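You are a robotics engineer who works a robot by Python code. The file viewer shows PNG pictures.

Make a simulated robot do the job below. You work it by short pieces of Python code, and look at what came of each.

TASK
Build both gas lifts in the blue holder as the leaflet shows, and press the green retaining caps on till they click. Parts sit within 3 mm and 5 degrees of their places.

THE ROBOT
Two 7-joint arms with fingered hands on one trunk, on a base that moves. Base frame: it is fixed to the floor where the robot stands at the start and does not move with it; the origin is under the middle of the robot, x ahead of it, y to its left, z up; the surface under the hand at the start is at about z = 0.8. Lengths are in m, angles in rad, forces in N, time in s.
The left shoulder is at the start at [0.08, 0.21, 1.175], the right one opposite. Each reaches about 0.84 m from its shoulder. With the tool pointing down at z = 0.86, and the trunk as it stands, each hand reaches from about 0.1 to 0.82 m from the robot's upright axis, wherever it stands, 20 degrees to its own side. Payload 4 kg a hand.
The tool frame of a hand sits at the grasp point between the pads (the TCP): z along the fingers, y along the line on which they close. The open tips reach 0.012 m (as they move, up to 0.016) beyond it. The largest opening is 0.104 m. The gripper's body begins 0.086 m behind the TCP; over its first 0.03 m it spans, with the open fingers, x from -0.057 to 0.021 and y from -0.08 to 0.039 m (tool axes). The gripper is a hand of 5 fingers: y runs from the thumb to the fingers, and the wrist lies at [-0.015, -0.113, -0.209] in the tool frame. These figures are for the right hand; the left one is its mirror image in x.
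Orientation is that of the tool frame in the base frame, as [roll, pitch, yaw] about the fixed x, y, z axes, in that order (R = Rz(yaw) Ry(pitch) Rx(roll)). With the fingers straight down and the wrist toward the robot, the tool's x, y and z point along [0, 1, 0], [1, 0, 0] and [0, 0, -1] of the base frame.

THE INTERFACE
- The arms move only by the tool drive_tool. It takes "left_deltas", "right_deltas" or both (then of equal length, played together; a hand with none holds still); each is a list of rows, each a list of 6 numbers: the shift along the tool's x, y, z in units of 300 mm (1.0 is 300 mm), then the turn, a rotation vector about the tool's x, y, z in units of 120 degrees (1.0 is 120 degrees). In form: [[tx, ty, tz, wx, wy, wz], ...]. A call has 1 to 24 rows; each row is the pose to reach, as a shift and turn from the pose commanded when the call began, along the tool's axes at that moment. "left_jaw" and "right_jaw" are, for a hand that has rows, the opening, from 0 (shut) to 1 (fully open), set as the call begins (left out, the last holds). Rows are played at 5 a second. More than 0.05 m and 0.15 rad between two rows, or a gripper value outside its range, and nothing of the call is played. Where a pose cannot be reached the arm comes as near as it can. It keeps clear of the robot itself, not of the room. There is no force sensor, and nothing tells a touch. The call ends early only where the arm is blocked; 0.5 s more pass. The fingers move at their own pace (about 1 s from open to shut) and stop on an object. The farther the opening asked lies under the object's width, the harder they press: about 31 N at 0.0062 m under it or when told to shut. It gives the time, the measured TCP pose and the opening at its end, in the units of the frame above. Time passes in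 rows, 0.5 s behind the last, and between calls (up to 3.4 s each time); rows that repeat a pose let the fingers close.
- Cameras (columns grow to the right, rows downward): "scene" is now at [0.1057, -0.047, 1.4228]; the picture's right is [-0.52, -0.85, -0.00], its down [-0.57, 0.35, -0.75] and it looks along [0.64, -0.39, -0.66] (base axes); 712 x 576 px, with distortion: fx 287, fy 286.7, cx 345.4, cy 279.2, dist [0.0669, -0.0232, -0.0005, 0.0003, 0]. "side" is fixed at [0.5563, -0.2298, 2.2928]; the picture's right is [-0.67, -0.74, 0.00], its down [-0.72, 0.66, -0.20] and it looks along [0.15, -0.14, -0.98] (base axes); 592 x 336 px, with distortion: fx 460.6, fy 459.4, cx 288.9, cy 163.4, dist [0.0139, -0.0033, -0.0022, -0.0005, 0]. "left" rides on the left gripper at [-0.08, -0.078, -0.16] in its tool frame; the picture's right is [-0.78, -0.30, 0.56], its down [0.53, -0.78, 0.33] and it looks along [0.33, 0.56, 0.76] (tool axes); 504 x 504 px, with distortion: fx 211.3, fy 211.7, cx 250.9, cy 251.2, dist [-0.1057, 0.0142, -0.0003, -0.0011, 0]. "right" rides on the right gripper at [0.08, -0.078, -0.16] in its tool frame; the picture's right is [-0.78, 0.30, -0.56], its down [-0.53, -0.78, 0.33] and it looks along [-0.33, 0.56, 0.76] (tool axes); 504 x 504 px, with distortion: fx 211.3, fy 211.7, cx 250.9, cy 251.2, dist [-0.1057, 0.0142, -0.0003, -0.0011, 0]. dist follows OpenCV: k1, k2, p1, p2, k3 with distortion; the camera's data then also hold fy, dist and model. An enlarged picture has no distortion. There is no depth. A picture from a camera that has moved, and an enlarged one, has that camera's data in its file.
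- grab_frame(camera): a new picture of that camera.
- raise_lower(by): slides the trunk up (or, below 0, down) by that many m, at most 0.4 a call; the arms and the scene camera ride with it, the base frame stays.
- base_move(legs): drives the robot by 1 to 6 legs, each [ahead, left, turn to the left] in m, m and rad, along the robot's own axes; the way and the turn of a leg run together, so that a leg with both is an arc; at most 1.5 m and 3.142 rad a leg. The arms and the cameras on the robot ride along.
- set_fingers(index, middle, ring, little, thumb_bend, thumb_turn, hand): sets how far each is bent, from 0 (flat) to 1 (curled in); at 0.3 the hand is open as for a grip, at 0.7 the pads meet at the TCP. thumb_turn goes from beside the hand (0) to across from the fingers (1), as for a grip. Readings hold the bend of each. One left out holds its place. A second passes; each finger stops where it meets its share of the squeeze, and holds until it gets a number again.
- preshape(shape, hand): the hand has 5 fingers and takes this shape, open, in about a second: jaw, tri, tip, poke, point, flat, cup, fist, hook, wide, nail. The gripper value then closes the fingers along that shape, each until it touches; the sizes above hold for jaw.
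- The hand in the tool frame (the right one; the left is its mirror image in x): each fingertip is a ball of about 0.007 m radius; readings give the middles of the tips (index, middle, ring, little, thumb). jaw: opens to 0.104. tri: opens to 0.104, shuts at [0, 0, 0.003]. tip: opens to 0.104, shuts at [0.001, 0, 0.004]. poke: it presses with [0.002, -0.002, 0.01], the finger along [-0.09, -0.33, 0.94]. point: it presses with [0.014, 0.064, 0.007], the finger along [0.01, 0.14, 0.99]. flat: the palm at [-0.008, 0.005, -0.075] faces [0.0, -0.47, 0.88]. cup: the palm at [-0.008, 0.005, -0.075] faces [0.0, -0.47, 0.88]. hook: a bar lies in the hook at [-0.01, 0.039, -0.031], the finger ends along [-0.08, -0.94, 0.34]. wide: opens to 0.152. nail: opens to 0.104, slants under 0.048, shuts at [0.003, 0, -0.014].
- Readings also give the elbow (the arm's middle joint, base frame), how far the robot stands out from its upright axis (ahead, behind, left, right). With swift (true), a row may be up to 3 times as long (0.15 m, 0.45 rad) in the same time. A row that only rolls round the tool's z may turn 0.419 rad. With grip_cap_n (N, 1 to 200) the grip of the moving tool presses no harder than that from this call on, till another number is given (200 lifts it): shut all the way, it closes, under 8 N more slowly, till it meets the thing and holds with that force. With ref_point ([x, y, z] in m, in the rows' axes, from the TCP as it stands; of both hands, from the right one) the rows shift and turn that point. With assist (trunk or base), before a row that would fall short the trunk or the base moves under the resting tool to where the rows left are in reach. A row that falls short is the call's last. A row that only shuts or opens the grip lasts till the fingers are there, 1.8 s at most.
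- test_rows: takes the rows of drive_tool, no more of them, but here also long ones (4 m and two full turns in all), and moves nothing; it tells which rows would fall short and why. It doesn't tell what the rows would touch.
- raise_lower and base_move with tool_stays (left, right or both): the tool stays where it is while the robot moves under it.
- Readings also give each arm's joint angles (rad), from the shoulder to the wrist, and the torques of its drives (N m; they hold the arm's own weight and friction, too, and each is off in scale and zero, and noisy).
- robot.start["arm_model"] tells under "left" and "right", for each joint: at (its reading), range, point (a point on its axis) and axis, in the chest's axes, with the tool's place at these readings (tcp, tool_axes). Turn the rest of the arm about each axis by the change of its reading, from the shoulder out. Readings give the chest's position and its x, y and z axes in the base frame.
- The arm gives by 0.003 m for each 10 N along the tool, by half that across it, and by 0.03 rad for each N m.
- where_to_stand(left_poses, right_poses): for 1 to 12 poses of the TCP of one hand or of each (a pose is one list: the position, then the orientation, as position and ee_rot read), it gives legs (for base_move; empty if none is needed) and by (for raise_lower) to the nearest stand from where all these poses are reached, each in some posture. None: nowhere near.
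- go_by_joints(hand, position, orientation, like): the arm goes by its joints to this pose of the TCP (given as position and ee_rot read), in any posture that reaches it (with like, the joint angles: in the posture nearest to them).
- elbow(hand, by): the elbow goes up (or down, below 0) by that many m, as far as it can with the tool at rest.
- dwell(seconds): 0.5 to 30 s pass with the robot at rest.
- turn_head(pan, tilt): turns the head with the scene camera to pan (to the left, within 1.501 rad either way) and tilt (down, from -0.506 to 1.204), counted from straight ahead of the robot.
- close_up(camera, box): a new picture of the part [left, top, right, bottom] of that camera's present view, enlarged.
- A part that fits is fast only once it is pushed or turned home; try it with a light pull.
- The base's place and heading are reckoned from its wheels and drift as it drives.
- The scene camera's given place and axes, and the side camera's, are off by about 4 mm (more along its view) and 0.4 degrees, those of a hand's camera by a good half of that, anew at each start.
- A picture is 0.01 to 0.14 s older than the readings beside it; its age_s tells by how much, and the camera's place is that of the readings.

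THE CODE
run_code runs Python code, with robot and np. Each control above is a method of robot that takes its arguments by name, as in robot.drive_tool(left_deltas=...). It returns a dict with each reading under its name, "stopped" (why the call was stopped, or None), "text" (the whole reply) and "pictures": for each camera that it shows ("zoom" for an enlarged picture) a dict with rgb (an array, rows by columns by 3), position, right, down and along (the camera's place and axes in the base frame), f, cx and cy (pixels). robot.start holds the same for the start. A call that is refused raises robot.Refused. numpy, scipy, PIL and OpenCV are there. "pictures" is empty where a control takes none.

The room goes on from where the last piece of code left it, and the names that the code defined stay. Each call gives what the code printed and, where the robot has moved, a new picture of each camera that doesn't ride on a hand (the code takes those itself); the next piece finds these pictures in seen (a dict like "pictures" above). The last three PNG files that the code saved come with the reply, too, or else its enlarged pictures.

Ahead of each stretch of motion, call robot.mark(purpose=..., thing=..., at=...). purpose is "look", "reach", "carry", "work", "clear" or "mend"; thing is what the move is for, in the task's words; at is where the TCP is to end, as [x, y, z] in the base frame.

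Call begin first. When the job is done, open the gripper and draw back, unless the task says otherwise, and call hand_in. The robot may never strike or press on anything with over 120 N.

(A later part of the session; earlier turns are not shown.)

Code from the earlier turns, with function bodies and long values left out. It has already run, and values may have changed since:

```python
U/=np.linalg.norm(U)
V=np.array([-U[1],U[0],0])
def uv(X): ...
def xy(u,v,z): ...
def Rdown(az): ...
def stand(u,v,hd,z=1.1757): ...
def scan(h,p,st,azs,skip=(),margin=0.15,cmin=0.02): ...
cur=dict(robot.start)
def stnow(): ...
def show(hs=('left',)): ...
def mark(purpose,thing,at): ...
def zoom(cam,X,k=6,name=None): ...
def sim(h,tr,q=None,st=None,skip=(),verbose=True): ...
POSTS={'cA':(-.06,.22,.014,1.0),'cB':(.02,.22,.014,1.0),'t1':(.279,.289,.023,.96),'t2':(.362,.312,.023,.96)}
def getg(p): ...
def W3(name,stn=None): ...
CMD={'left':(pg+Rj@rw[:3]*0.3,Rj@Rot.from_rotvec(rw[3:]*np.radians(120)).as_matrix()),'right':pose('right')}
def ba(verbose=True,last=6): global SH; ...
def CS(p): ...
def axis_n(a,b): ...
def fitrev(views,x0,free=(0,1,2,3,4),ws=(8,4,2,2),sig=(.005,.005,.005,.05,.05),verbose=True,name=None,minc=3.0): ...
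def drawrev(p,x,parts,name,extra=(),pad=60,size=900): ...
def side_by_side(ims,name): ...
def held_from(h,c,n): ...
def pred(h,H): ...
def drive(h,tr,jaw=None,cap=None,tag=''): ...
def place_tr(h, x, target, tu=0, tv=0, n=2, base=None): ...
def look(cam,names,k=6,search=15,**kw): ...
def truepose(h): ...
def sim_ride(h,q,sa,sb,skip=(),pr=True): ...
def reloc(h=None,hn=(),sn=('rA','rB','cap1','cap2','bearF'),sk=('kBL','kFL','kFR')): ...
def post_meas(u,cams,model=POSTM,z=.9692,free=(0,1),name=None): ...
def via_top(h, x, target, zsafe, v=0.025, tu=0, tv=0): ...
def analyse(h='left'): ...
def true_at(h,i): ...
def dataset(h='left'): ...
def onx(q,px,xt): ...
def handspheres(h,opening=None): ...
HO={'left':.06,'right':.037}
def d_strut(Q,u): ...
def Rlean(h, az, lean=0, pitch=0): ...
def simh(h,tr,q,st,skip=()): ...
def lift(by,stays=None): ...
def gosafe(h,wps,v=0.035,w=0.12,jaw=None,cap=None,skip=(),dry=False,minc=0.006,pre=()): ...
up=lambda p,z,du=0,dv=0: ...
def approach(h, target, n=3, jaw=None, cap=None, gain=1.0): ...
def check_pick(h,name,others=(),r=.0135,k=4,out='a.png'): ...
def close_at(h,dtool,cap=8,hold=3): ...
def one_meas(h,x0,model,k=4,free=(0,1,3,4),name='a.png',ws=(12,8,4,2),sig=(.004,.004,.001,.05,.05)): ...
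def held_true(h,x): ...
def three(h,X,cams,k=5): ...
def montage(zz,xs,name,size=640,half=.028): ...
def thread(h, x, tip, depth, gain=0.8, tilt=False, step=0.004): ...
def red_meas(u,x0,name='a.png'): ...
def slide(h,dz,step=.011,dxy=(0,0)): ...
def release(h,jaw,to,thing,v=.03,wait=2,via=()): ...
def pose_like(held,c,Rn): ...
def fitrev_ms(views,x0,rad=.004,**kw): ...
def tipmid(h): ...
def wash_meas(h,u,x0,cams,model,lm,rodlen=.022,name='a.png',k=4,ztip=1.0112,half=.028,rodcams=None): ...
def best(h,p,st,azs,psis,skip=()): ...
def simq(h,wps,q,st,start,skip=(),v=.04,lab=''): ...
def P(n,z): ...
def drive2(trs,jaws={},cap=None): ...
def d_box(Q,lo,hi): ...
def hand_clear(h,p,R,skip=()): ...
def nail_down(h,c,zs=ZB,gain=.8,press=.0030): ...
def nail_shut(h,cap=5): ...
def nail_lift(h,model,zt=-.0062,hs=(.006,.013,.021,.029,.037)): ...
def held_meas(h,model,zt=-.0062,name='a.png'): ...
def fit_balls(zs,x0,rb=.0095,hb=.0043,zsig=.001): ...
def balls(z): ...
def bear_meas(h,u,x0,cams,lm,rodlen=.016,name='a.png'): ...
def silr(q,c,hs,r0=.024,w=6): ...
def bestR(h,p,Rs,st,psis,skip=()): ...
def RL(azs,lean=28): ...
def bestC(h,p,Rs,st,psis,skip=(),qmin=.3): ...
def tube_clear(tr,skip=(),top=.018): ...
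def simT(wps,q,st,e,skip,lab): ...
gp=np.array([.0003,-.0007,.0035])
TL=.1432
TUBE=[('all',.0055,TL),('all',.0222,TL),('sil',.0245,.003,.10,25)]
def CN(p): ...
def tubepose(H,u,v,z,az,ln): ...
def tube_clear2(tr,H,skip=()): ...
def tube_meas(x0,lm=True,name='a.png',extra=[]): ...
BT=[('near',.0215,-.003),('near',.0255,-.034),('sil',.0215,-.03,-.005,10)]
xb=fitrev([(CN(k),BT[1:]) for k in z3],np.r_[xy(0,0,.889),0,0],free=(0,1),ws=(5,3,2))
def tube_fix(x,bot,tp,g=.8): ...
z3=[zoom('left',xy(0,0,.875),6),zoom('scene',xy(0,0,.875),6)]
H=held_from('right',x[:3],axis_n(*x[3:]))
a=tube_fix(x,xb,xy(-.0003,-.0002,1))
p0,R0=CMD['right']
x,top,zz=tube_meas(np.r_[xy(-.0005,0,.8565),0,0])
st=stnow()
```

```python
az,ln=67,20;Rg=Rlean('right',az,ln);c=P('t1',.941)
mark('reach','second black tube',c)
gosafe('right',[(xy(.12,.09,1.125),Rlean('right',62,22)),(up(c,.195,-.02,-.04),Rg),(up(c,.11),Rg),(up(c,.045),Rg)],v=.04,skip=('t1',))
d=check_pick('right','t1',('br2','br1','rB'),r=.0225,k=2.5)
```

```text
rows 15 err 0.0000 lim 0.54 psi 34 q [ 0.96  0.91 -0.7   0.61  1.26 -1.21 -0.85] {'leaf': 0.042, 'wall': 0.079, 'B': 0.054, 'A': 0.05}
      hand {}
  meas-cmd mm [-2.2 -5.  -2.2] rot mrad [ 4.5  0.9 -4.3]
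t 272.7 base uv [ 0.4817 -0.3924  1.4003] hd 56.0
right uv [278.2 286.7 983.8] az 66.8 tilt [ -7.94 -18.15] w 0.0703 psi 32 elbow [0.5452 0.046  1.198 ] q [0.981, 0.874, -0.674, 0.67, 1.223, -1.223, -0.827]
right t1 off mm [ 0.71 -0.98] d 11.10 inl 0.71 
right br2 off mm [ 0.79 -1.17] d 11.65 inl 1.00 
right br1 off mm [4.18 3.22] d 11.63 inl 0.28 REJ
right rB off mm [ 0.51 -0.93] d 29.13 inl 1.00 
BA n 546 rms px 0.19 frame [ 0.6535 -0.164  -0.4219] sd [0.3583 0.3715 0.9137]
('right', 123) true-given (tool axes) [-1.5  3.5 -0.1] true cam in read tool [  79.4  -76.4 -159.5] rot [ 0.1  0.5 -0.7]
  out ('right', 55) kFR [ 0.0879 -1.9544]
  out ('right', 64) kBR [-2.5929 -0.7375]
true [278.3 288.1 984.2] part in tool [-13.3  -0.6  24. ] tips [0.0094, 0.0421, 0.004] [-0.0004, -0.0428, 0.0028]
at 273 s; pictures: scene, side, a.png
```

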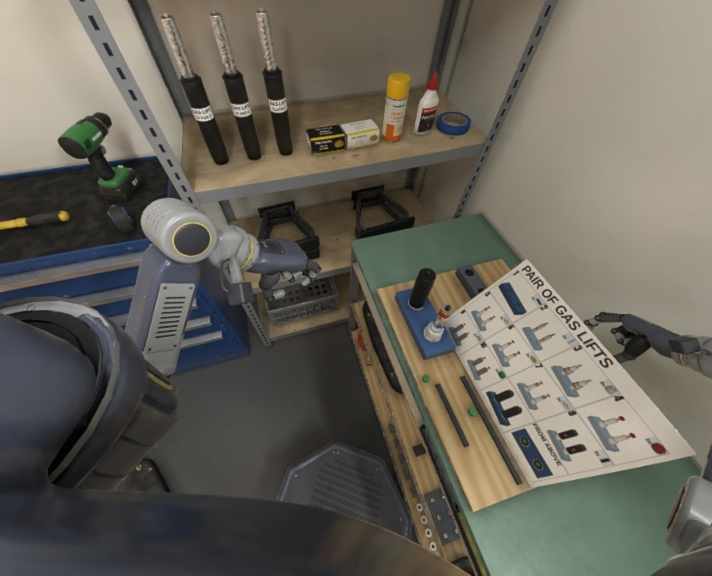

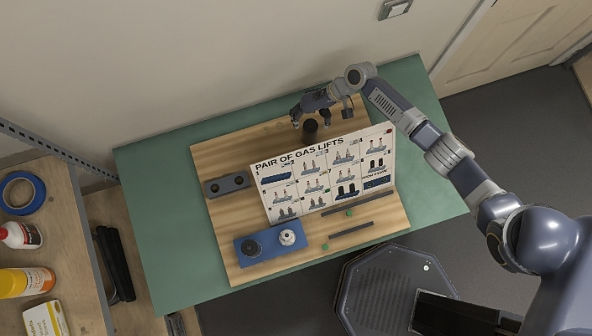

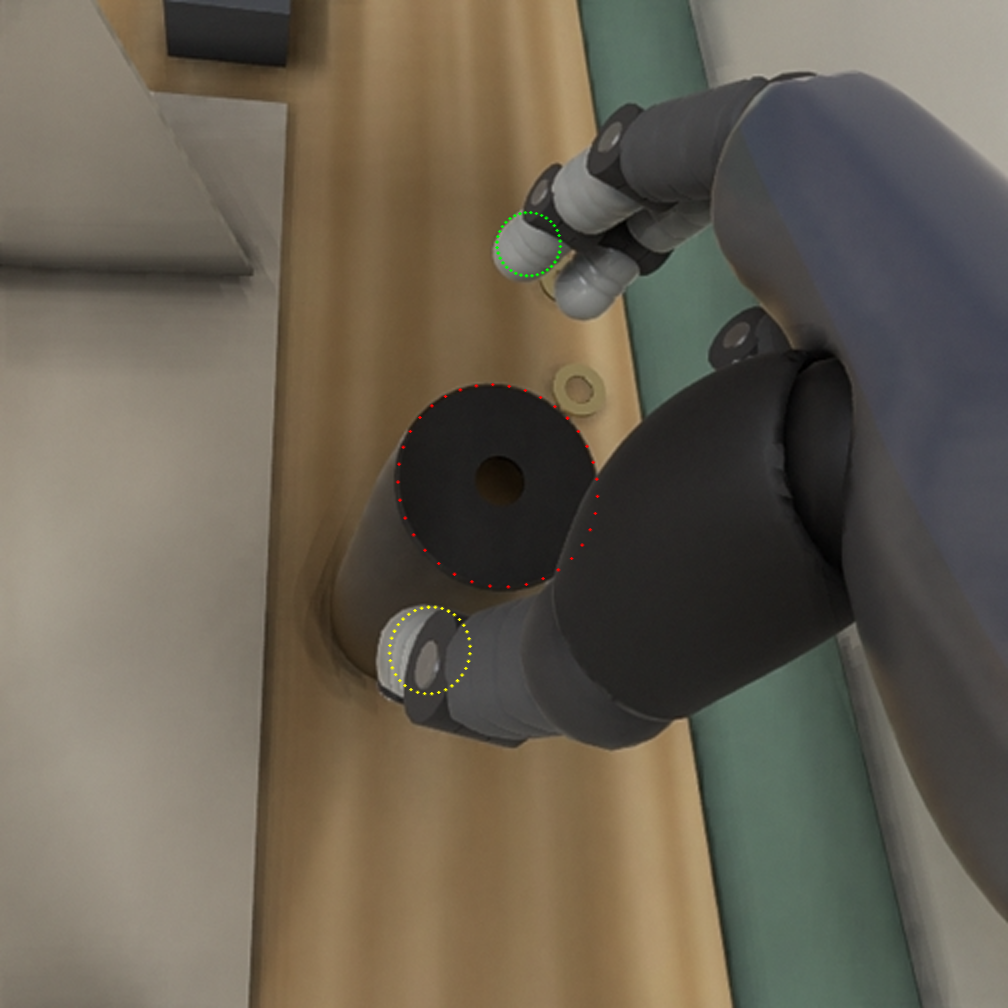

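```python
p,R=truepose('right');tgt=P('t1',.9385)-R@gp
simq('right',[(CMD['right'][0]+tgt-p,CMD['right'][1])],np.array(cur['right_joint angles']),stnow(),CMD['right'],('t1',))
approach('right',tgt,n=4,gain=1.0)
look('right',['t1','br2','rB'],k=5,search=10);ba(False,last=1)
p,R=truepose('right');dd=(R.T@(np.r_[W3('t1')[:2],(p+R@gp)[2]]-p)-gp)*1000;print('axis in tool',np.round(dd,1),np.round(uv(p+R@gp)*1000,1))
z=zoom('right',W3('t1'),2.5,'a.png')
```

```text
rows 3 err 0.000 lim j3 0.34 psi 32 {'leaf': 33, 'hleaf': 38}
  shift [  2.1   5.3 -42.6]
  meas-cmd mm [-2.7 -2.9 -2.6] rot mrad [4.5 0.9 2.7]
t 273.8 base uv [ 0.4817 -0.3923  1.4003] hd 56.0
right uv [279.7 294.3 940.8] az 67.2 tilt [ -7.81 -18.2 ] w 0.0703 psi 31 elbow [0.525  0.0548 1.2062] q [0.895, 0.915, -0.623, 0.417, 1.276, -1.148, -1.009]
right t1 off mm [-0.57  0.41] d 11.10 inl 0.98 
right br2 off mm [ 0.12 -0.14] d 12.46 inl 0.36 REJ
right rB off mm [-0.23  0.87] d 29.06 inl 1.00 
BA n 548 rms px 0.18 frame [ 0.6535 -0.164  -0.4218] sd [0.3558 0.3678 0.9102]
('right', 124) true-given (tool axes) [-0.8  1.9 -0.2] true cam in read tool [  80.6  -76.3 -159.7] rot [ 0.1 -0.7 -0.4]
  out ('right', 55) kFR [ 0.0843 -1.9623]
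  out ('right', 64) kBR [-2.5916 -0.7319]
axis in tool [ 0.4 -1.1  0.1] [279.6 292.6 938.5]
at 274 s; pictures: scene, side, a.png
```

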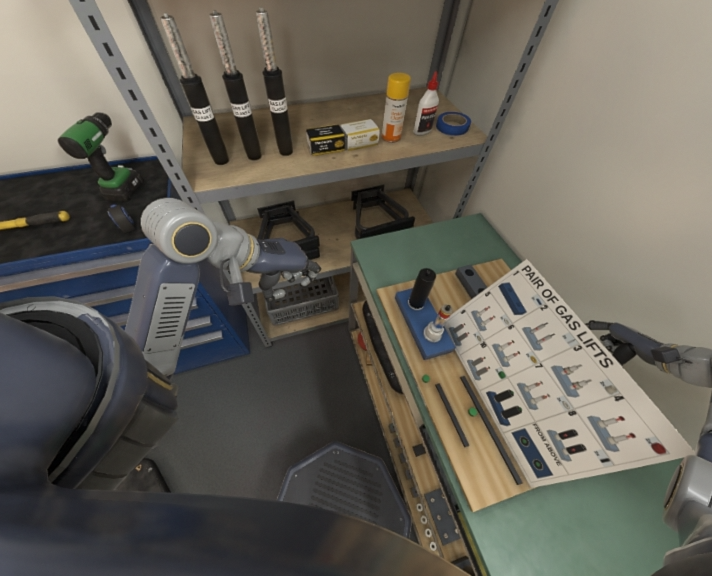

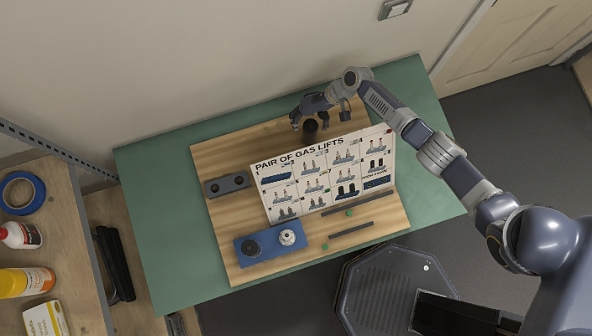

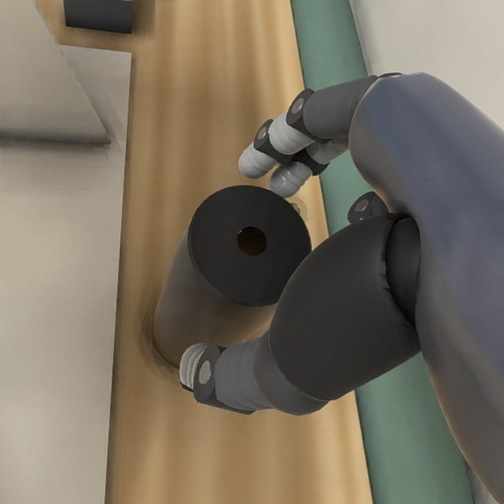

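```python
close_at('right',(0,0,0),cap=20,hold=4)
mark('carry','second black tube',xy(.11,0,.985))
p,R=CMD['right'];drive('right',[(p+[0,0,k],R) for k in(.006,.018,.034)]);show(('right',));print(cur['right_fingertips'])
look('right',['rA','rB','br2','br1'],k=5,search=10);look('side',['br2','br1','rA','rB','cap1'],k=6,search=8);ba(False,last=0)
p,R=truepose('right');x0=np.r_[p+R@gp+[0,0,.019-TL],0,0]
z=zoom('right',p,2.5);getg(z);z2=zoom('side',x0[:3]+[0,0,.07],6);getg(z2)
x=fitrev([(CS(z),TUBE),(CN(z2),TUBE+[('near',.0245,0.001)])],x0,ws=(10,6,3,2),sig=(.005,.005,.002,.04,.04))
side_by_side([drawrev(CS(z),x,TUBE,None,size=700),drawrev(CN(z2),x,TUBE+[('near',.0245,0.001)],None,size=700)],'a.png');H=held_true('right',x);print(H)
wps=[tubepose(H,.28,.293,.99,67,20),tubepose(H,.262,.262,1.105,67,20),tubepose(H,.19,.14,1.11,66,20),tubepose(H,.128,.03,1.06,65,20),tubepose(H,.1097,0,1.026,65,20)]
tr=gosafe('right',wps,v=.036,dry=True,skip=('t1',));tube_clear2(tr,H,('t1',));q=sim('right',tr,verbose=False)
simq('right',[tubepose(H,.11,0,.857,65,20)],q,stnow(),tr[-1],('B',));
```

```text
meas-cmd mm [-2.9 -2.8 -2.3] rot mrad [4.5 0.9 2.7]
t 276.4 base uv [ 0.4817 -0.3924  1.4003] hd 56.0
right uv [279.5 294.3 941.1] az 67.2 tilt [ -7.81 -18.2 ] w 0.0382 psi 31 elbow [0.525  0.0548 1.2062] q [0.895, 0.913, -0.623, 0.421, 1.274, -1.148, -1.007]
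[0.0091, 0.0259, 0.0049] [0.0007, -0.0308, 0.003]
  meas-cmd mm [-2.4 -3.4 -2.6] rot mrad [4.7 3.6 1.4]
t 277.5 base uv [ 0.4817 -0.3924  1.4002] hd 56.0
right uv [280.  293.7 974.8] az 67.1 tilt [ -7.78 -18.33] w 0.0371 psi 34 elbow [0.5414 0.0528 1.2041] q [0.967, 0.906, -0.7, 0.59, 1.274, -1.204, -0.878]
[[0.0091, 0.0259, 0.0049], [-0.009, 0.0259, 0.0046], [-0.0261, -0.0048, -0.0655], [-0.0366, -0.0063, -0.0697], [-0.0005, -0.0307, 0.0027]]
right rA off mm [ 1.85 -1.37] d 28.94 inl 1.00 
right rB off mm [ 1.6  -1.26] d 28.98 inl 1.00 
br2 fail
right br1 off mm [-1.94 -0.52] d 10.36 inl 0.38 REJ
side br2 off mm [-0.08  0.04] d 21.86 inl 0.69 
side br1 off mm [0.13 0.25] d 22.03 inl 0.72 
side rA off mm [0.07 0.02] d 29.18 inl 1.00 
side rB off mm [-0.03 -0.03] d 29.18 inl 1.00 
side cap1 off mm [ 0.04 -0.06] d 18.38 inl 0.83 
BA n 555 rms px 0.18 frame [ 0.6534 -0.164  -0.4219] sd [0.3536 0.3661 0.9078]
  out ('right', 55) kFR [ 0.0882 -1.9627]
  out ('right', 64) kBR [-2.5862 -0.7324]
rev [280.36 286.13 848.05] tilt deg [0.58 2.52] inl 223 of 370
(array([-0.0368, -0.0037,  0.1222]), array([ 0.3029,  0.0108, -0.953 ]))
rows 18 err 0.0000 lim 0.43 psi 39 q [ 0.73  0.81 -1.02  1.75  0.76 -1.38  0.52] {'leaf': 0.058, 'wall': 0.075}
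      hand {}
  tube {'leaf': 26, 'B': 24}
    rows 6 err 0.000 lim j5 0.68 psi 31 {'A': 33, 'hA': 33}
at 277 s; pictures: scene, side, a.png
```

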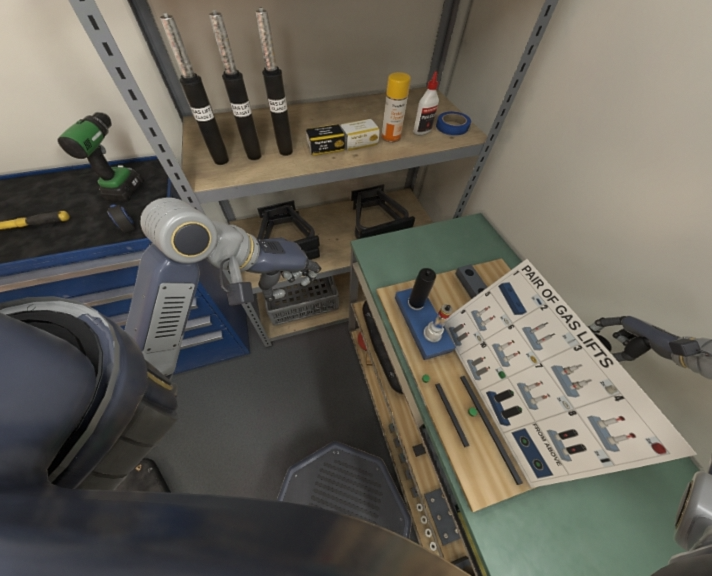

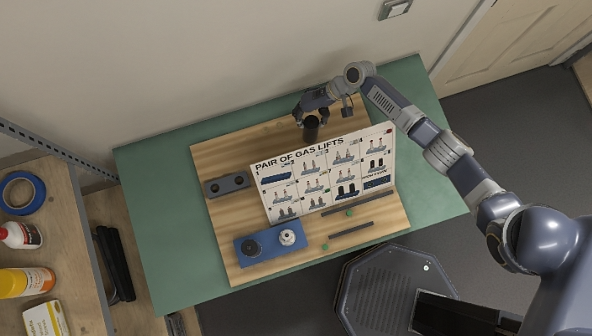

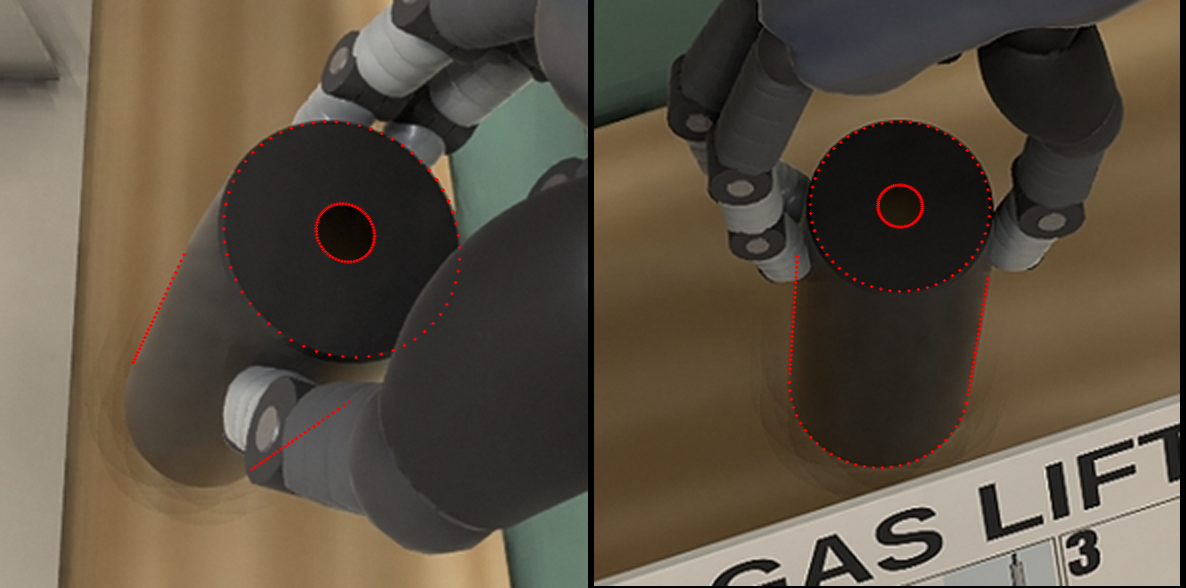

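```python
drive('right',tr);show(('right',));del POSTS['t1']
x,top,zz=tube_meas(pred('right',H))
```

```text
meas-cmd mm [-2.  -1.6  2. ] rot mrad [ 1.3  2.  -2.8]
t 282.4 base uv [ 0.4817 -0.3923  1.3998] hd 56.0
right uv [ 106.4    1.1 1155.6] az 64.9 tilt [ -7.93 -15.59] w 0.0371 psi 37 elbow [0.4983 0.0316 1.1804] q [0.73, 0.792, -1.007, 1.775, 0.749, -1.395, 0.518]
left cap1 off mm [ 0.11 -0.82] d 18.54 inl 0.83 
left cap2 off mm [ 0.16 -0.57] d 18.40 inl 0.88 
left kFL off mm [-0.09 -0.71] 20 20 
left kFR off mm [ 0.21 -0.48] 20 20 
scene cap1 off mm [-0.37  0.63] d 18.56 inl 0.92 
scene cap2 off mm [-0.25  0.6 ] d 18.20 inl 0.92 
scene kFL off mm [-0.51  0.62] 18 20 
scene kFR off mm [-0.34  0.63] 20 20 
side rA off mm [0.06 0.03] d 29.16 inl 1.00 
side rB off mm [-0.03 -0.01] d 29.17 inl 1.00 
side cap1 off mm [4.16 2.31] d 18.32 inl 0.21 REJ
side cap2 off mm [ 0.05 -0.17] d 17.94 inl 0.61 
right kFL off mm [1.3  0.24] 15 20 
right kFR off mm [1.54 0.41] 15 20 
right cap1 off mm [1.83 0.79] d 18.13 inl 0.76 
BA n 569 rms px 0.18 frame [ 0.6534 -0.1641 -0.4219] sd [0.3467 0.3591 0.9022]
  out ('right', 55) kFR [ 0.0876 -1.9503]
  out ('right', 64) kBR [-2.5905 -0.7286]
rev [ 107.86   -0.13 1026.11] tilt deg [0.05 0.07] inl 297 of 540
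top [ 107.98    0.05 1169.31]
at 282 s; pictures: scene, side, a.png
```

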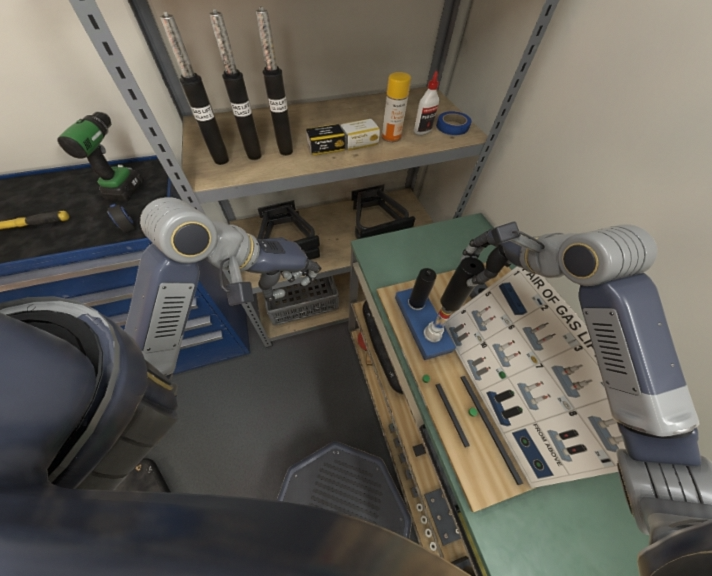

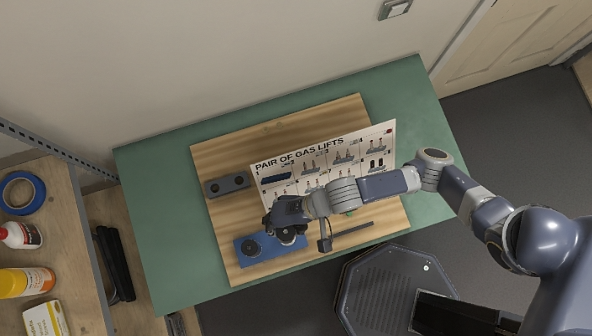

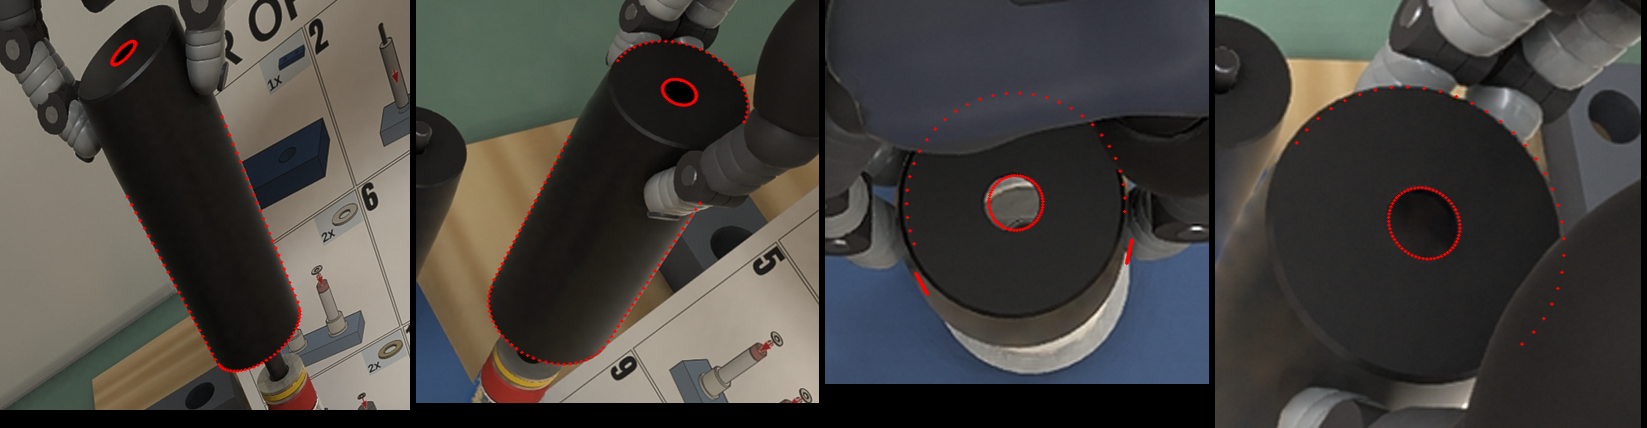

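```python
z3=[zoom('left',xy(.11,0,.885),6),zoom('scene',xy(.11,0,.885),6)];[getg(k) for k in z3]
xb=fitrev([(CN(k),BT[1:]) for k in z3],np.r_[xy(.11,0,.889),0,0],free=(0,1),ws=(5,3,2))
H=held_from('right',x[:3],axis_n(*x[3:]))
a=tube_fix(x,xb,xy(.1096,.0005,1),g=.9)
tr=[(a[0]-[0,0,k],a[1]) for k in(.008,.028,.056,.086,.11,.123,.128)]
sim('right',tr,skip=('B',));drive('right',tr);show(('right',))
x,top,zz=tube_meas(pred('right',H))
z3=[zoom('left',xy(.11,0,.885),6),zoom('scene',xy(.11,0,.885),6)];[getg(k) for k in z3]
xb=fitrev([(CN(k),BT[1:]) for k in z3],np.r_[xy(.11,0,.889),0,0],free=(0,1),ws=(5,3,2))
montage(z3,[(xb,BT),(x,[('near',.0243,.0005)])],'b.png',size=700,half=.04)
```

```text
rev [109.38   0.6  889.  ] tilt deg [0. 0.] inl 85 of 100
rows 7 err 0.0000 lim 0.64 psi 31 q [ 0.84  0.53 -1.16  1.59  0.61 -1.08  0.3 ] {'A': 0.041}
  meas-cmd mm [-2.8 -2.5 -2.1] rot mrad [ 1.4  3.9 -2.8]
t 284.3 base uv [ 0.4816 -0.3923  1.4002] hd 56.0
right uv [ 107.1    0.7 1023.5] az 64.8 tilt [ -7.93 -15.59] w 0.0371 psi 31 elbow [ 0.5301 -0.0315  1.1342] q [0.857, 0.515, -1.173, 1.604, 0.599, -1.084, 0.307]
left cap1 off mm [ 0.19 -0.78] d 18.40 inl 0.81 
left cap2 off mm [ 0.18 -0.67] d 18.35 inl 0.89 
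left kFL off mm [ 0.01 -0.75] 20 20 
left kFR off mm [ 0.28 -0.53] 20 20 
scene cap1 off mm [-0.43  0.64] d 18.51 inl 0.92 
scene cap2 off mm [-0.33  0.55] d 18.21 inl 0.96 
scene kFL off mm [-0.52  0.57] 18 20 
scene kFR off mm [-0.33  0.61] 20 20 
side rA off mm [0.06 0.02] d 29.17 inl 1.00 
side rB off mm [-0.03 -0.03] d 29.18 inl 1.00 
side cap1 off mm [-1.06  2.11] d 21.50 inl 0.14 REJ
side cap2 off mm [4.23 2.97] d 22.60 inl 0.34 REJ
right kFL off mm [ 0.46 -0.18] 14 20 
right kFR off mm [ 0.04 -0.08] 6 20 REJ
right cap1 off mm [ 0.04 -0.02] d 17.97 inl 0.72 
BA n 581 rms px 0.18 frame [ 0.6534 -0.164  -0.4218] sd [0.3408 0.3531 0.8977]
  out ('right', 55) kFR [ 0.0898 -1.9501]
  out ('right', 64) kBR [-2.5901 -0.7263]
rev [109.46  -0.51 895.99] tilt deg [-0.01  0.41] inl 310 of 540
top [ 109.43    0.52 1039.19]
rev [109.38   0.55 889.  ] tilt deg [0. 0.] inl 76 of 100
at 284 s; pictures: scene, side, a.png, b.png
```

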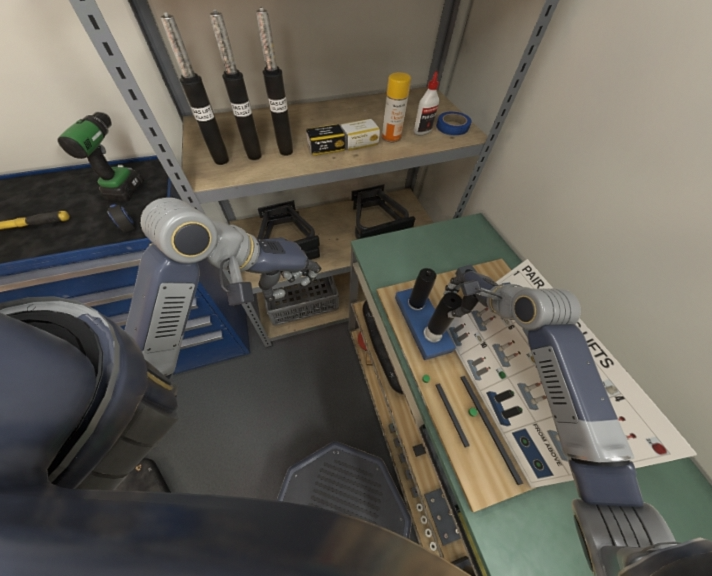

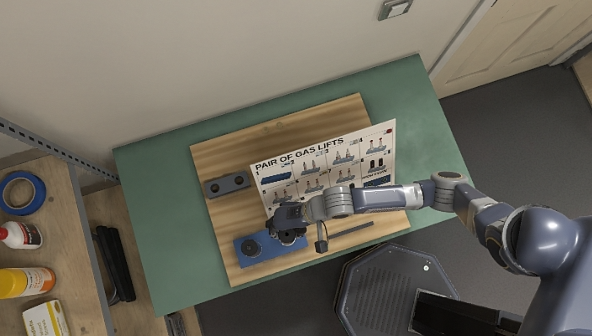

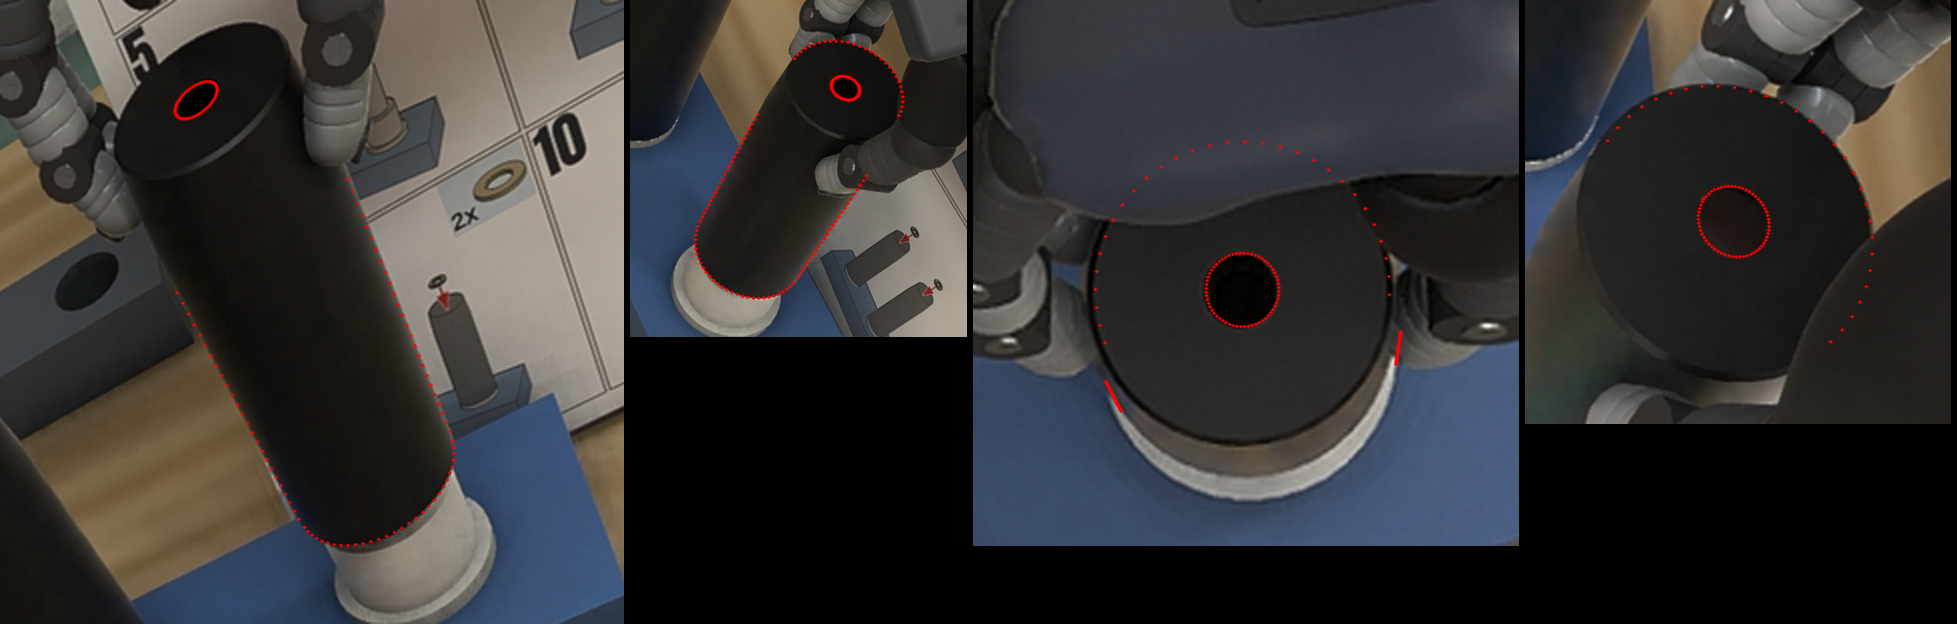

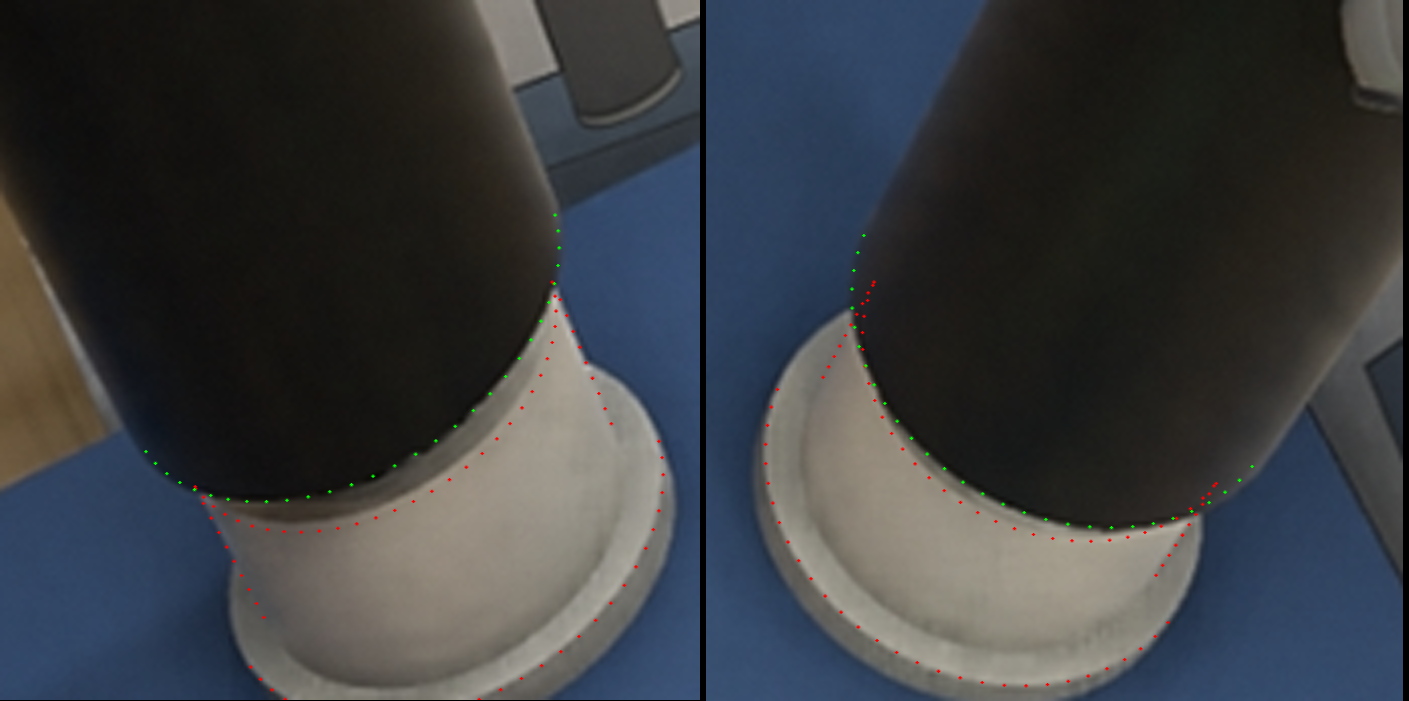

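```python
H=held_from('right',x[:3],axis_n(*x[3:]))
a=tube_fix(x,xb,xy(.1096,.0006,1),g=.7)
drive('right',[(a[0]-[0,0,k],a[1]) for k in(.003,.007,.011,.017,.023,.028,.033,.037,.039)]);show(('right',))
x,top,zz=tube_meas(pred('right',H))
```

```text
meas-cmd mm [-1.9 -2.3 -1. ] rot mrad [ 6.1  5.8 -4.3]
t 286.3 base uv [ 0.4816 -0.3923  1.4002] hd 56.0
right uv [108.1   1.  985.6] az 64.8 tilt [ -8.21 -15.52] w 0.0371 psi 29 elbow [ 0.5351 -0.0495  1.1287] q [0.876, 0.447, -1.194, 1.522, 0.576, -0.979, 0.236]
left cap1 off mm [ 0.14 -0.85] d 18.44 inl 0.82 
left cap2 off mm [ 0.14 -0.75] d 18.37 inl 0.88 
left kFL off mm [-0.02 -0.83] 20 20 
left kFR off mm [ 0.23 -0.63] 20 20 
scene cap1 off mm [-0.44  0.65] d 18.51 inl 0.93 
scene cap2 off mm [-0.36  0.58] d 18.23 inl 0.94 
scene kFL off mm [-0.51  0.59] 18 20 
scene kFR off mm [-0.34  0.61] 20 20 
side rA off mm [0.06 0.01] d 29.17 inl 1.00 
side rB off mm [-0.02 -0.04] d 29.18 inl 1.00 
side cap1 off mm [-0.57  0.42] d 19.56 inl 0.32 REJ
side cap2 off mm [-3.24 -4.52] d 19.73 inl 0.33 REJ
right kFL off mm [-1.18 -0.99] 6 20 REJ
right kFR off mm [-1.27 -0.52] 13 20 
right cap1 off mm [-1.24 -0.34] d 17.94 inl 0.66 
BA n 593 rms px 0.18 frame [ 0.6534 -0.164  -0.4218] sd [0.3359 0.3481 0.8948]
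  out ('right', 55) kFR [ 0.0819 -1.9527]
  out ('right', 64) kBR [-2.5953 -0.7217]
rev [108.97  -0.52 858.03] tilt deg [ 0.23 -0.09] inl 267 of 540
top [ 109.54   -0.75 1001.23]
at 286 s; pictures: scene, side, a.png
```

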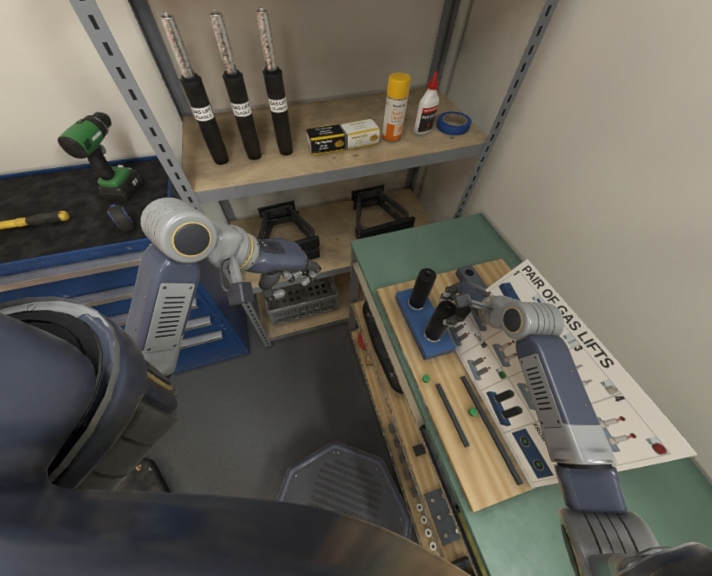

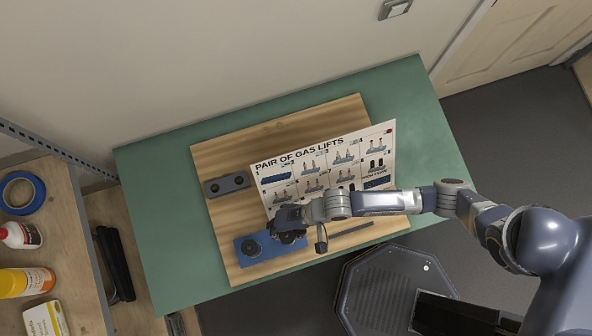

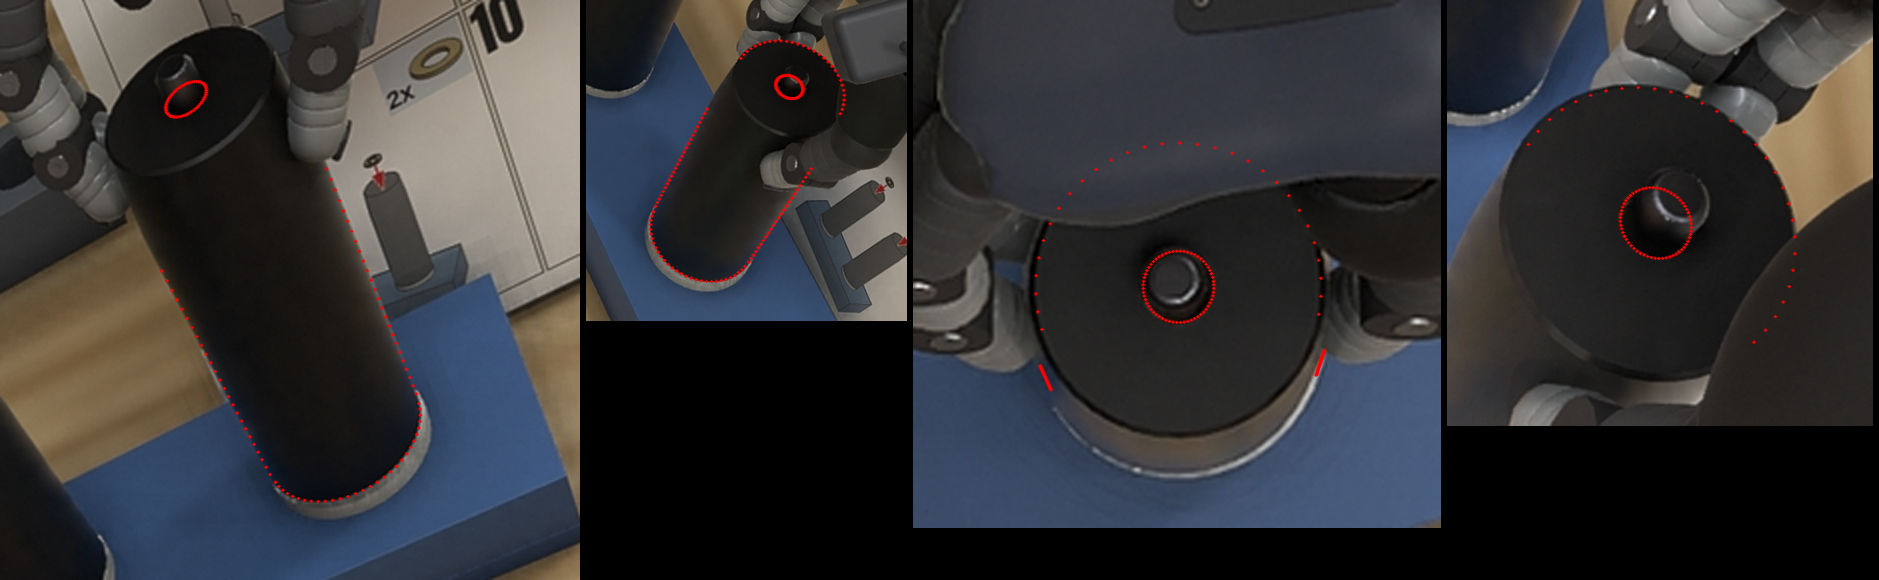

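```python
POSTS['A']=(0,0,.025,1.0);POSTS['B']=(.11,0,.025,1.0);HO['left']=.032
def RSl(n):
    L=[]
    for az in range(-110,-39,5):
        R=Rdown(az);hc=min(v for k,v in hand_clear('left',P(n,.803),R).items() if k!='board')
        if hc>.015:L.append((az,R,hc))
    return sorted(L,key=lambda a:-a[2])
RS={n:RSl(n) for n in('br1','br2')};print([(a[0],round(a[2]*1000)) for a in RS['br2']])
RP=[(az,Rdown(az),.04) for az in range(-150,-29,10)]
for ps in([40],[55],[70]):
    res=[]
    for u in(-.06,-.03,0,.03,.06):
      for hd in(-45,-52,-59,-66):
        for z_ in(1.12,1.16,1.2,1.24):
            st=stand(u,-.398,hd,z_);r_=[bestC('left',P(n,.803),RS[n],st,ps,qmin=.27) for n in('br1','br2')]
            if min(a[0] for a in r_)<.01:continue
            r_+=[bestC('left',xy(k,0,1.0),RP,st,[20,30,40,50,60],('A','B')) for k in(.11,0)]
            res.append((min(a[0] for a in r_[:3]),u,hd,z_,r_))
    for r_ in sorted(res,key=lambda a:-a[0])[:7]:print('%.0f'%(r_[0]*1000),r_[1:4],[('%.0f'%(a[0]*1000),a[1],a[2]) for a in r_[4]])
    print()
```

```text
[(-40, 47), (-45, 43), (-85, 41), (-80, 40), (-75, 40), (-70, 40), (-50, 38), (-65, 36), (-55, 35), (-60, 34), (-90, 31), (-95, 21)]
15 (-0.06, -59, 1.16) [('33', -55, 40), ('15', -80, 40), ('40', -140, 60), ('-1000', None, None)]
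15 (-0.06, -52, 1.12) [('40', -60, 40), ('15', -55, 40), ('40', -140, 60), ('1', -130, 60)]
14 (-0.06, -52, 1.16) [('41', -60, 40), ('14', -65, 40), ('40', -150, 60), ('-1000', None, None)]
14 (-0.06, -45, 1.12) [('41', -60, 40), ('14', -60, 40), ('40', -140, 60), ('3', -110, 50)]
12 (-0.06, -66, 1.16) [('20', -50, 40), ('12', -85, 40), ('40', -140, 60), ('-1000', None, None)]
11 (-0.03, -52, 1.16) [('30', -50, 40), ('11', -75, 40), ('40', -140, 60), ('-1000', None, None)]

27 (-0.06, -52, 1.12) [('41', -60, 55), ('27', -65, 55), ('40', -140, 60), ('1', -130, 60)]
25 (-0.06, -59, 1.12) [('41', -60, 55), ('25', -60, 55), ('40', -140, 60), ('-1000', None, None)]
24 (-0.06, -66, 1.16) [('41', -60, 55), ('24', -65, 55), ('40', -140, 60), ('-1000', None, None)]
24 (-0.06, -59, 1.16) [('41', -60, 55), ('24', -70, 55), ('40', -140, 60), ('-1000', None, None)]
22 (-0.03, -59, 1.16) [('41', -60, 55), ('22', -65, 55), ('40', -140, 60), ('-1000', None, None)]
21 (-0.03, -45, 1.12) [('41', -60, 55), ('21', -65, 55), ('40', -140, 60), ('-2', -100, 50)]
20 (-0.03, -52, 1.12) [('41', -60, 55), ('20', -60, 55), ('40', -140, 60), ('-1000', None, None)]

35 (-0.06, -59, 1.12) [('41', -60, 70), ('35', -70, 70), ('40', -140, 60), ('-1000', None, None)]
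32 (-0.06, -66, 1.12) [('41', -60, 70), ('32', -65, 70), ('40', -140, 60), ('-1000', None, None)]
31 (-0.03, -52, 1.12) [('41', -60, 70), ('31', -70, 70), ('40', -140, 60), ('-1000', None, None)]
30 (-0.06, -52, 1.12) [('41', -60, 70), ('30', -70, 70), ('40', -140, 60), ('1', -130, 60)]
30 (-0.03, -59, 1.12) [('41', -60, 70), ('30', -65, 70), ('40', -140, 60), ('-1000', None, None)]
28 (-0.06, -66, 1.16) [('41', -60, 70), ('28', -70, 70), ('40', -140, 60), ('-1000', None, None)]
27 (-0.06, -59, 1.16) [('41', -60, 70), ('27', -70, 70), ('40', -140, 60), ('-1000', None, None)]
at 286 s; pictures: none, as the robot has not moved
```

```python
HO['right']=.03
for S in[(-.06,-.398,-52),(-.06,-.398,-45)]:
  for z_ in(1.12,1.16,1.2,1.24,1.28,1.33):
    st=stand(*S,z_);print(S,z_)
    print('  br1',scan('left',P('br1',.803),st,range(-90,-39,10),margin=.25,cmin=.025))
    if z_<1.21:print('  br2',scan('left',P('br2',.803),st,range(-90,-39,10),margin=.25,cmin=.02))
    for k in(0,.11):print('  L',k,scan('left',xy(k,0,1.005),st,range(-160,-29,20),('A','B'),margin=.2,cmin=.025))
    print('  R cap2',scan('right',P('cap2',.815),st,range(-100,-59,20),margin=.25,cmin=.012),'| A',scan('right',xy(0,0,1.01),st,range(-20,61,20),('A','B'),margin=.25),'| B',scan('right',xy(.11,0,1.01),st,range(-40,41,20),('A','B'),margin=.25))
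```

```text
(-0.06, -0.398, -52) 1.12
  br1  -80:[40,130] -70:[40,130] -60:[30,130] -50:[30,130] -40:[40,110]
  br2  -80:[70,80] -70:[50,110] -60:[50,100]
  L 0 
  L 0.11  -160:[70,100] -140:[60,100] -120:[50,100] -100:[50,90] -80:[50,90] -60:[70,100] -40:[80,100]
  R cap2  -80:[0,130] | A  -20:[80,100] 0:[50,100] 20:[30,100] 40:[30,100] 60:[30,100] | B  -40:[90,100] -20:[70,100] 0:[50,100] 20:[30,100] 40:[30,100]
(-0.06, -0.398, -52) 1.16
  br1  -80:[30,130] -70:[30,130] -60:[30,130] -50:[30,130] -40:[50,100]
  br2 
  L 0 
  L 0.11  -160:[70,110] -140:[50,110] -120:[50,110] -100:[40,80] -80:[50,80] -60:[60,100] -40:[80,100]
  R cap2  -80:[10,130] | A  -20:[70,110] 0:[40,110] 20:[30,110] 40:[20,110] 60:[20,110] | B  -40:[90,110] -20:[60,110] 0:[40,100] 20:[20,110] 40:[20,110]
(-0.06, -0.398, -52) 1.2
  br1  -70:[30,130] -60:[30,120] -50:[30,120]
  br2 
  L 0 
  L 0.11  -160:[60,110] -140:[50,110] -120:[40,110] -100:[40,110] -80:[40,110] -60:[50,110]
  R cap2  -80:[10,120] | A  -20:[60,110] 0:[30,110] 20:[30,110] 40:[20,110] 60:[20,120] | B  -40:[80,110] -20:[50,110] 0:[20,110] 20:[10,110] 40:[10,110]
(-0.06, -0.398, -52) 1.24
  br1  -70:[10,130] -60:[30,120] -50:[40,120]
  L 0  -160:[120,120]
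  L 0.11  -160:[60,120] -140:[50,120] -120:[40,120] -100:[30,110] -80:[30,110] -60:[30,110]
  R cap2  -80:[10,120] | A  -20:[40,120] 0:[30,120] 20:[30,120] 40:[20,120] 60:[20,130] | B  -40:[70,120] -20:[20,120] 0:[20,120] 20:[10,120] 40:[10,120]
(-0.06, -0.398, -52) 1.28
  br1 
  L 0  -160:[120,120]
  L 0.11  -160:[60,130] -140:[40,130] -120:[30,120] -100:[20,120] -80:[10,120] -60:[10,120] -40:[10,120]
  R cap2  -80:[10,120] | A  -20:[40,130] 0:[30,130] 20:[30,130] 40:[20,130] 60:[20,130] | B  -40:[50,130] -20:[20,130] 0:[20,130] 20:[10,130] 40:[10,130]
(-0.06, -0.398, -52) 1.33
  br1 
  L 0  -160:[60,130] -140:[130,130]
  L 0.11  -160:[50,130] -140:[40,130] -120:[20,130] -100:[10,130] -80:[10,130] -60:[10,120] -40:[10,120]
  R cap2  -80:[0,120] | A  -20:[40,130] 0:[30,130] 20:[30,130] 40:[30,130] 60:[20,130] | B  -40:[30,130] -20:[20,130] 0:[20,130] 20:[20,130] 40:[10,130]
(-0.06, -0.398, -45) 1.12
  br1  -80:[30,130] -70:[30,130] -60:[30,130] -50:[30,130] -40:[40,100]
  br2 
  L 0 
  L 0.11  -160:[70,100] -140:[60,100] -120:[50,100] -100:[50,90] -80:[50,90] -60:[60,100] -40:[80,100]
  R cap2  -80:[0,130] | A  -20:[90,100] 0:[60,100] 20:[40,100] 40:[30,100] 60:[30,100] | B  -40:[100,100] -20:[80,100] 0:[50,100] 20:[40,100] 40:[40,100]
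(-0.06, -0.398, -45) 1.16
  br1  -70:[30,130] -60:[30,130] -50:[30,130] -40:[60,90]
  br2 
  L 0 
  L 0.11  -160:[70,110] -140:[50,110] -120:[50,110] -100:[40,80] -80:[50,90] -60:[60,100] -40:[80,100]
  R cap2  -80:[0,130] | A  -20:[80,110] 0:[50,100] 20:[30,100] 40:[20,110] 60:[30,110] | B  -40:[90,100] -20:[70,100] 0:[50,100] 20:[30,100] 40:[30,110]
(-0.06, -0.398, -45) 1.2
  br1  -60:[30,130] -50:[30,120]
  br2 
  L 0 
  L 0.11  -160:[60,110] -140:[50,110] -120:[40,110] -100:[40,110] -80:[40,110] -60:[50,110] -40:[70,110]
  R cap2  -80:[0,120] | A  -20:[70,110] 0:[40,110] 20:[20,110] 40:[20,110] 60:[20,110] | B  -40:[90,110] -20:[60,110] 0:[30,110] 20:[20,110] 40:[20,110]
(-0.06, -0.398, -45) 1.24
  br1  -50:[60,100]
  L 0  -160:[120,120] -80:[30,30]
  L 0.11  -160:[60,120] -140:[50,120] -120:[40,120] -100:[30,120] -80:[30,110] -60:[30,110] -40:[60,110]
  R cap2  -80:[0,120] | A  -20:[60,120] 0:[30,120] 20:[20,120] 40:[20,120] 60:[20,120] | B  -40:[80,120] -20:[40,120] 0:[10,120] 20:[10,120] 40:[10,120]
(-0.06, -0.398, -45) 1.28
  br1 
  L 0  -160:[120,130]
  L 0.11  -160:[50,130] -140:[40,130] -120:[30,120] -100:[20,120] -80:[10,120] -60:[10,120] -40:[10,120]
  R cap2  -80:[0,120] | A  -20:[30,130] 0:[30,130] 20:[20,130] 40:[20,130] 60:[20,130] | B  -40:[70,130] -20:[20,120] 0:[10,120] 20:[10,120] 40:[10,130]
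(-0.06, -0.398, -45) 1.33
  br1 
  L 0  -160:[110,130] -140:[130,130]
  L 0.11  -160:[50,130] -140:[40,130] -120:[20,130] -100:[10,130] -80:[10,130] -60:[10,130] -40:[10,120]
  R cap2  -80:[0,120] | A  -20:[30,130] 0:[30,130] 20:[20,130] 40:[20,130] 60:[20,130] | B  -40:[20,130] -20:[20,130] 0:[20,130] 20:[10,130] 40:[10,130]
at 286 s; pictures: none, as the robot has not moved
```

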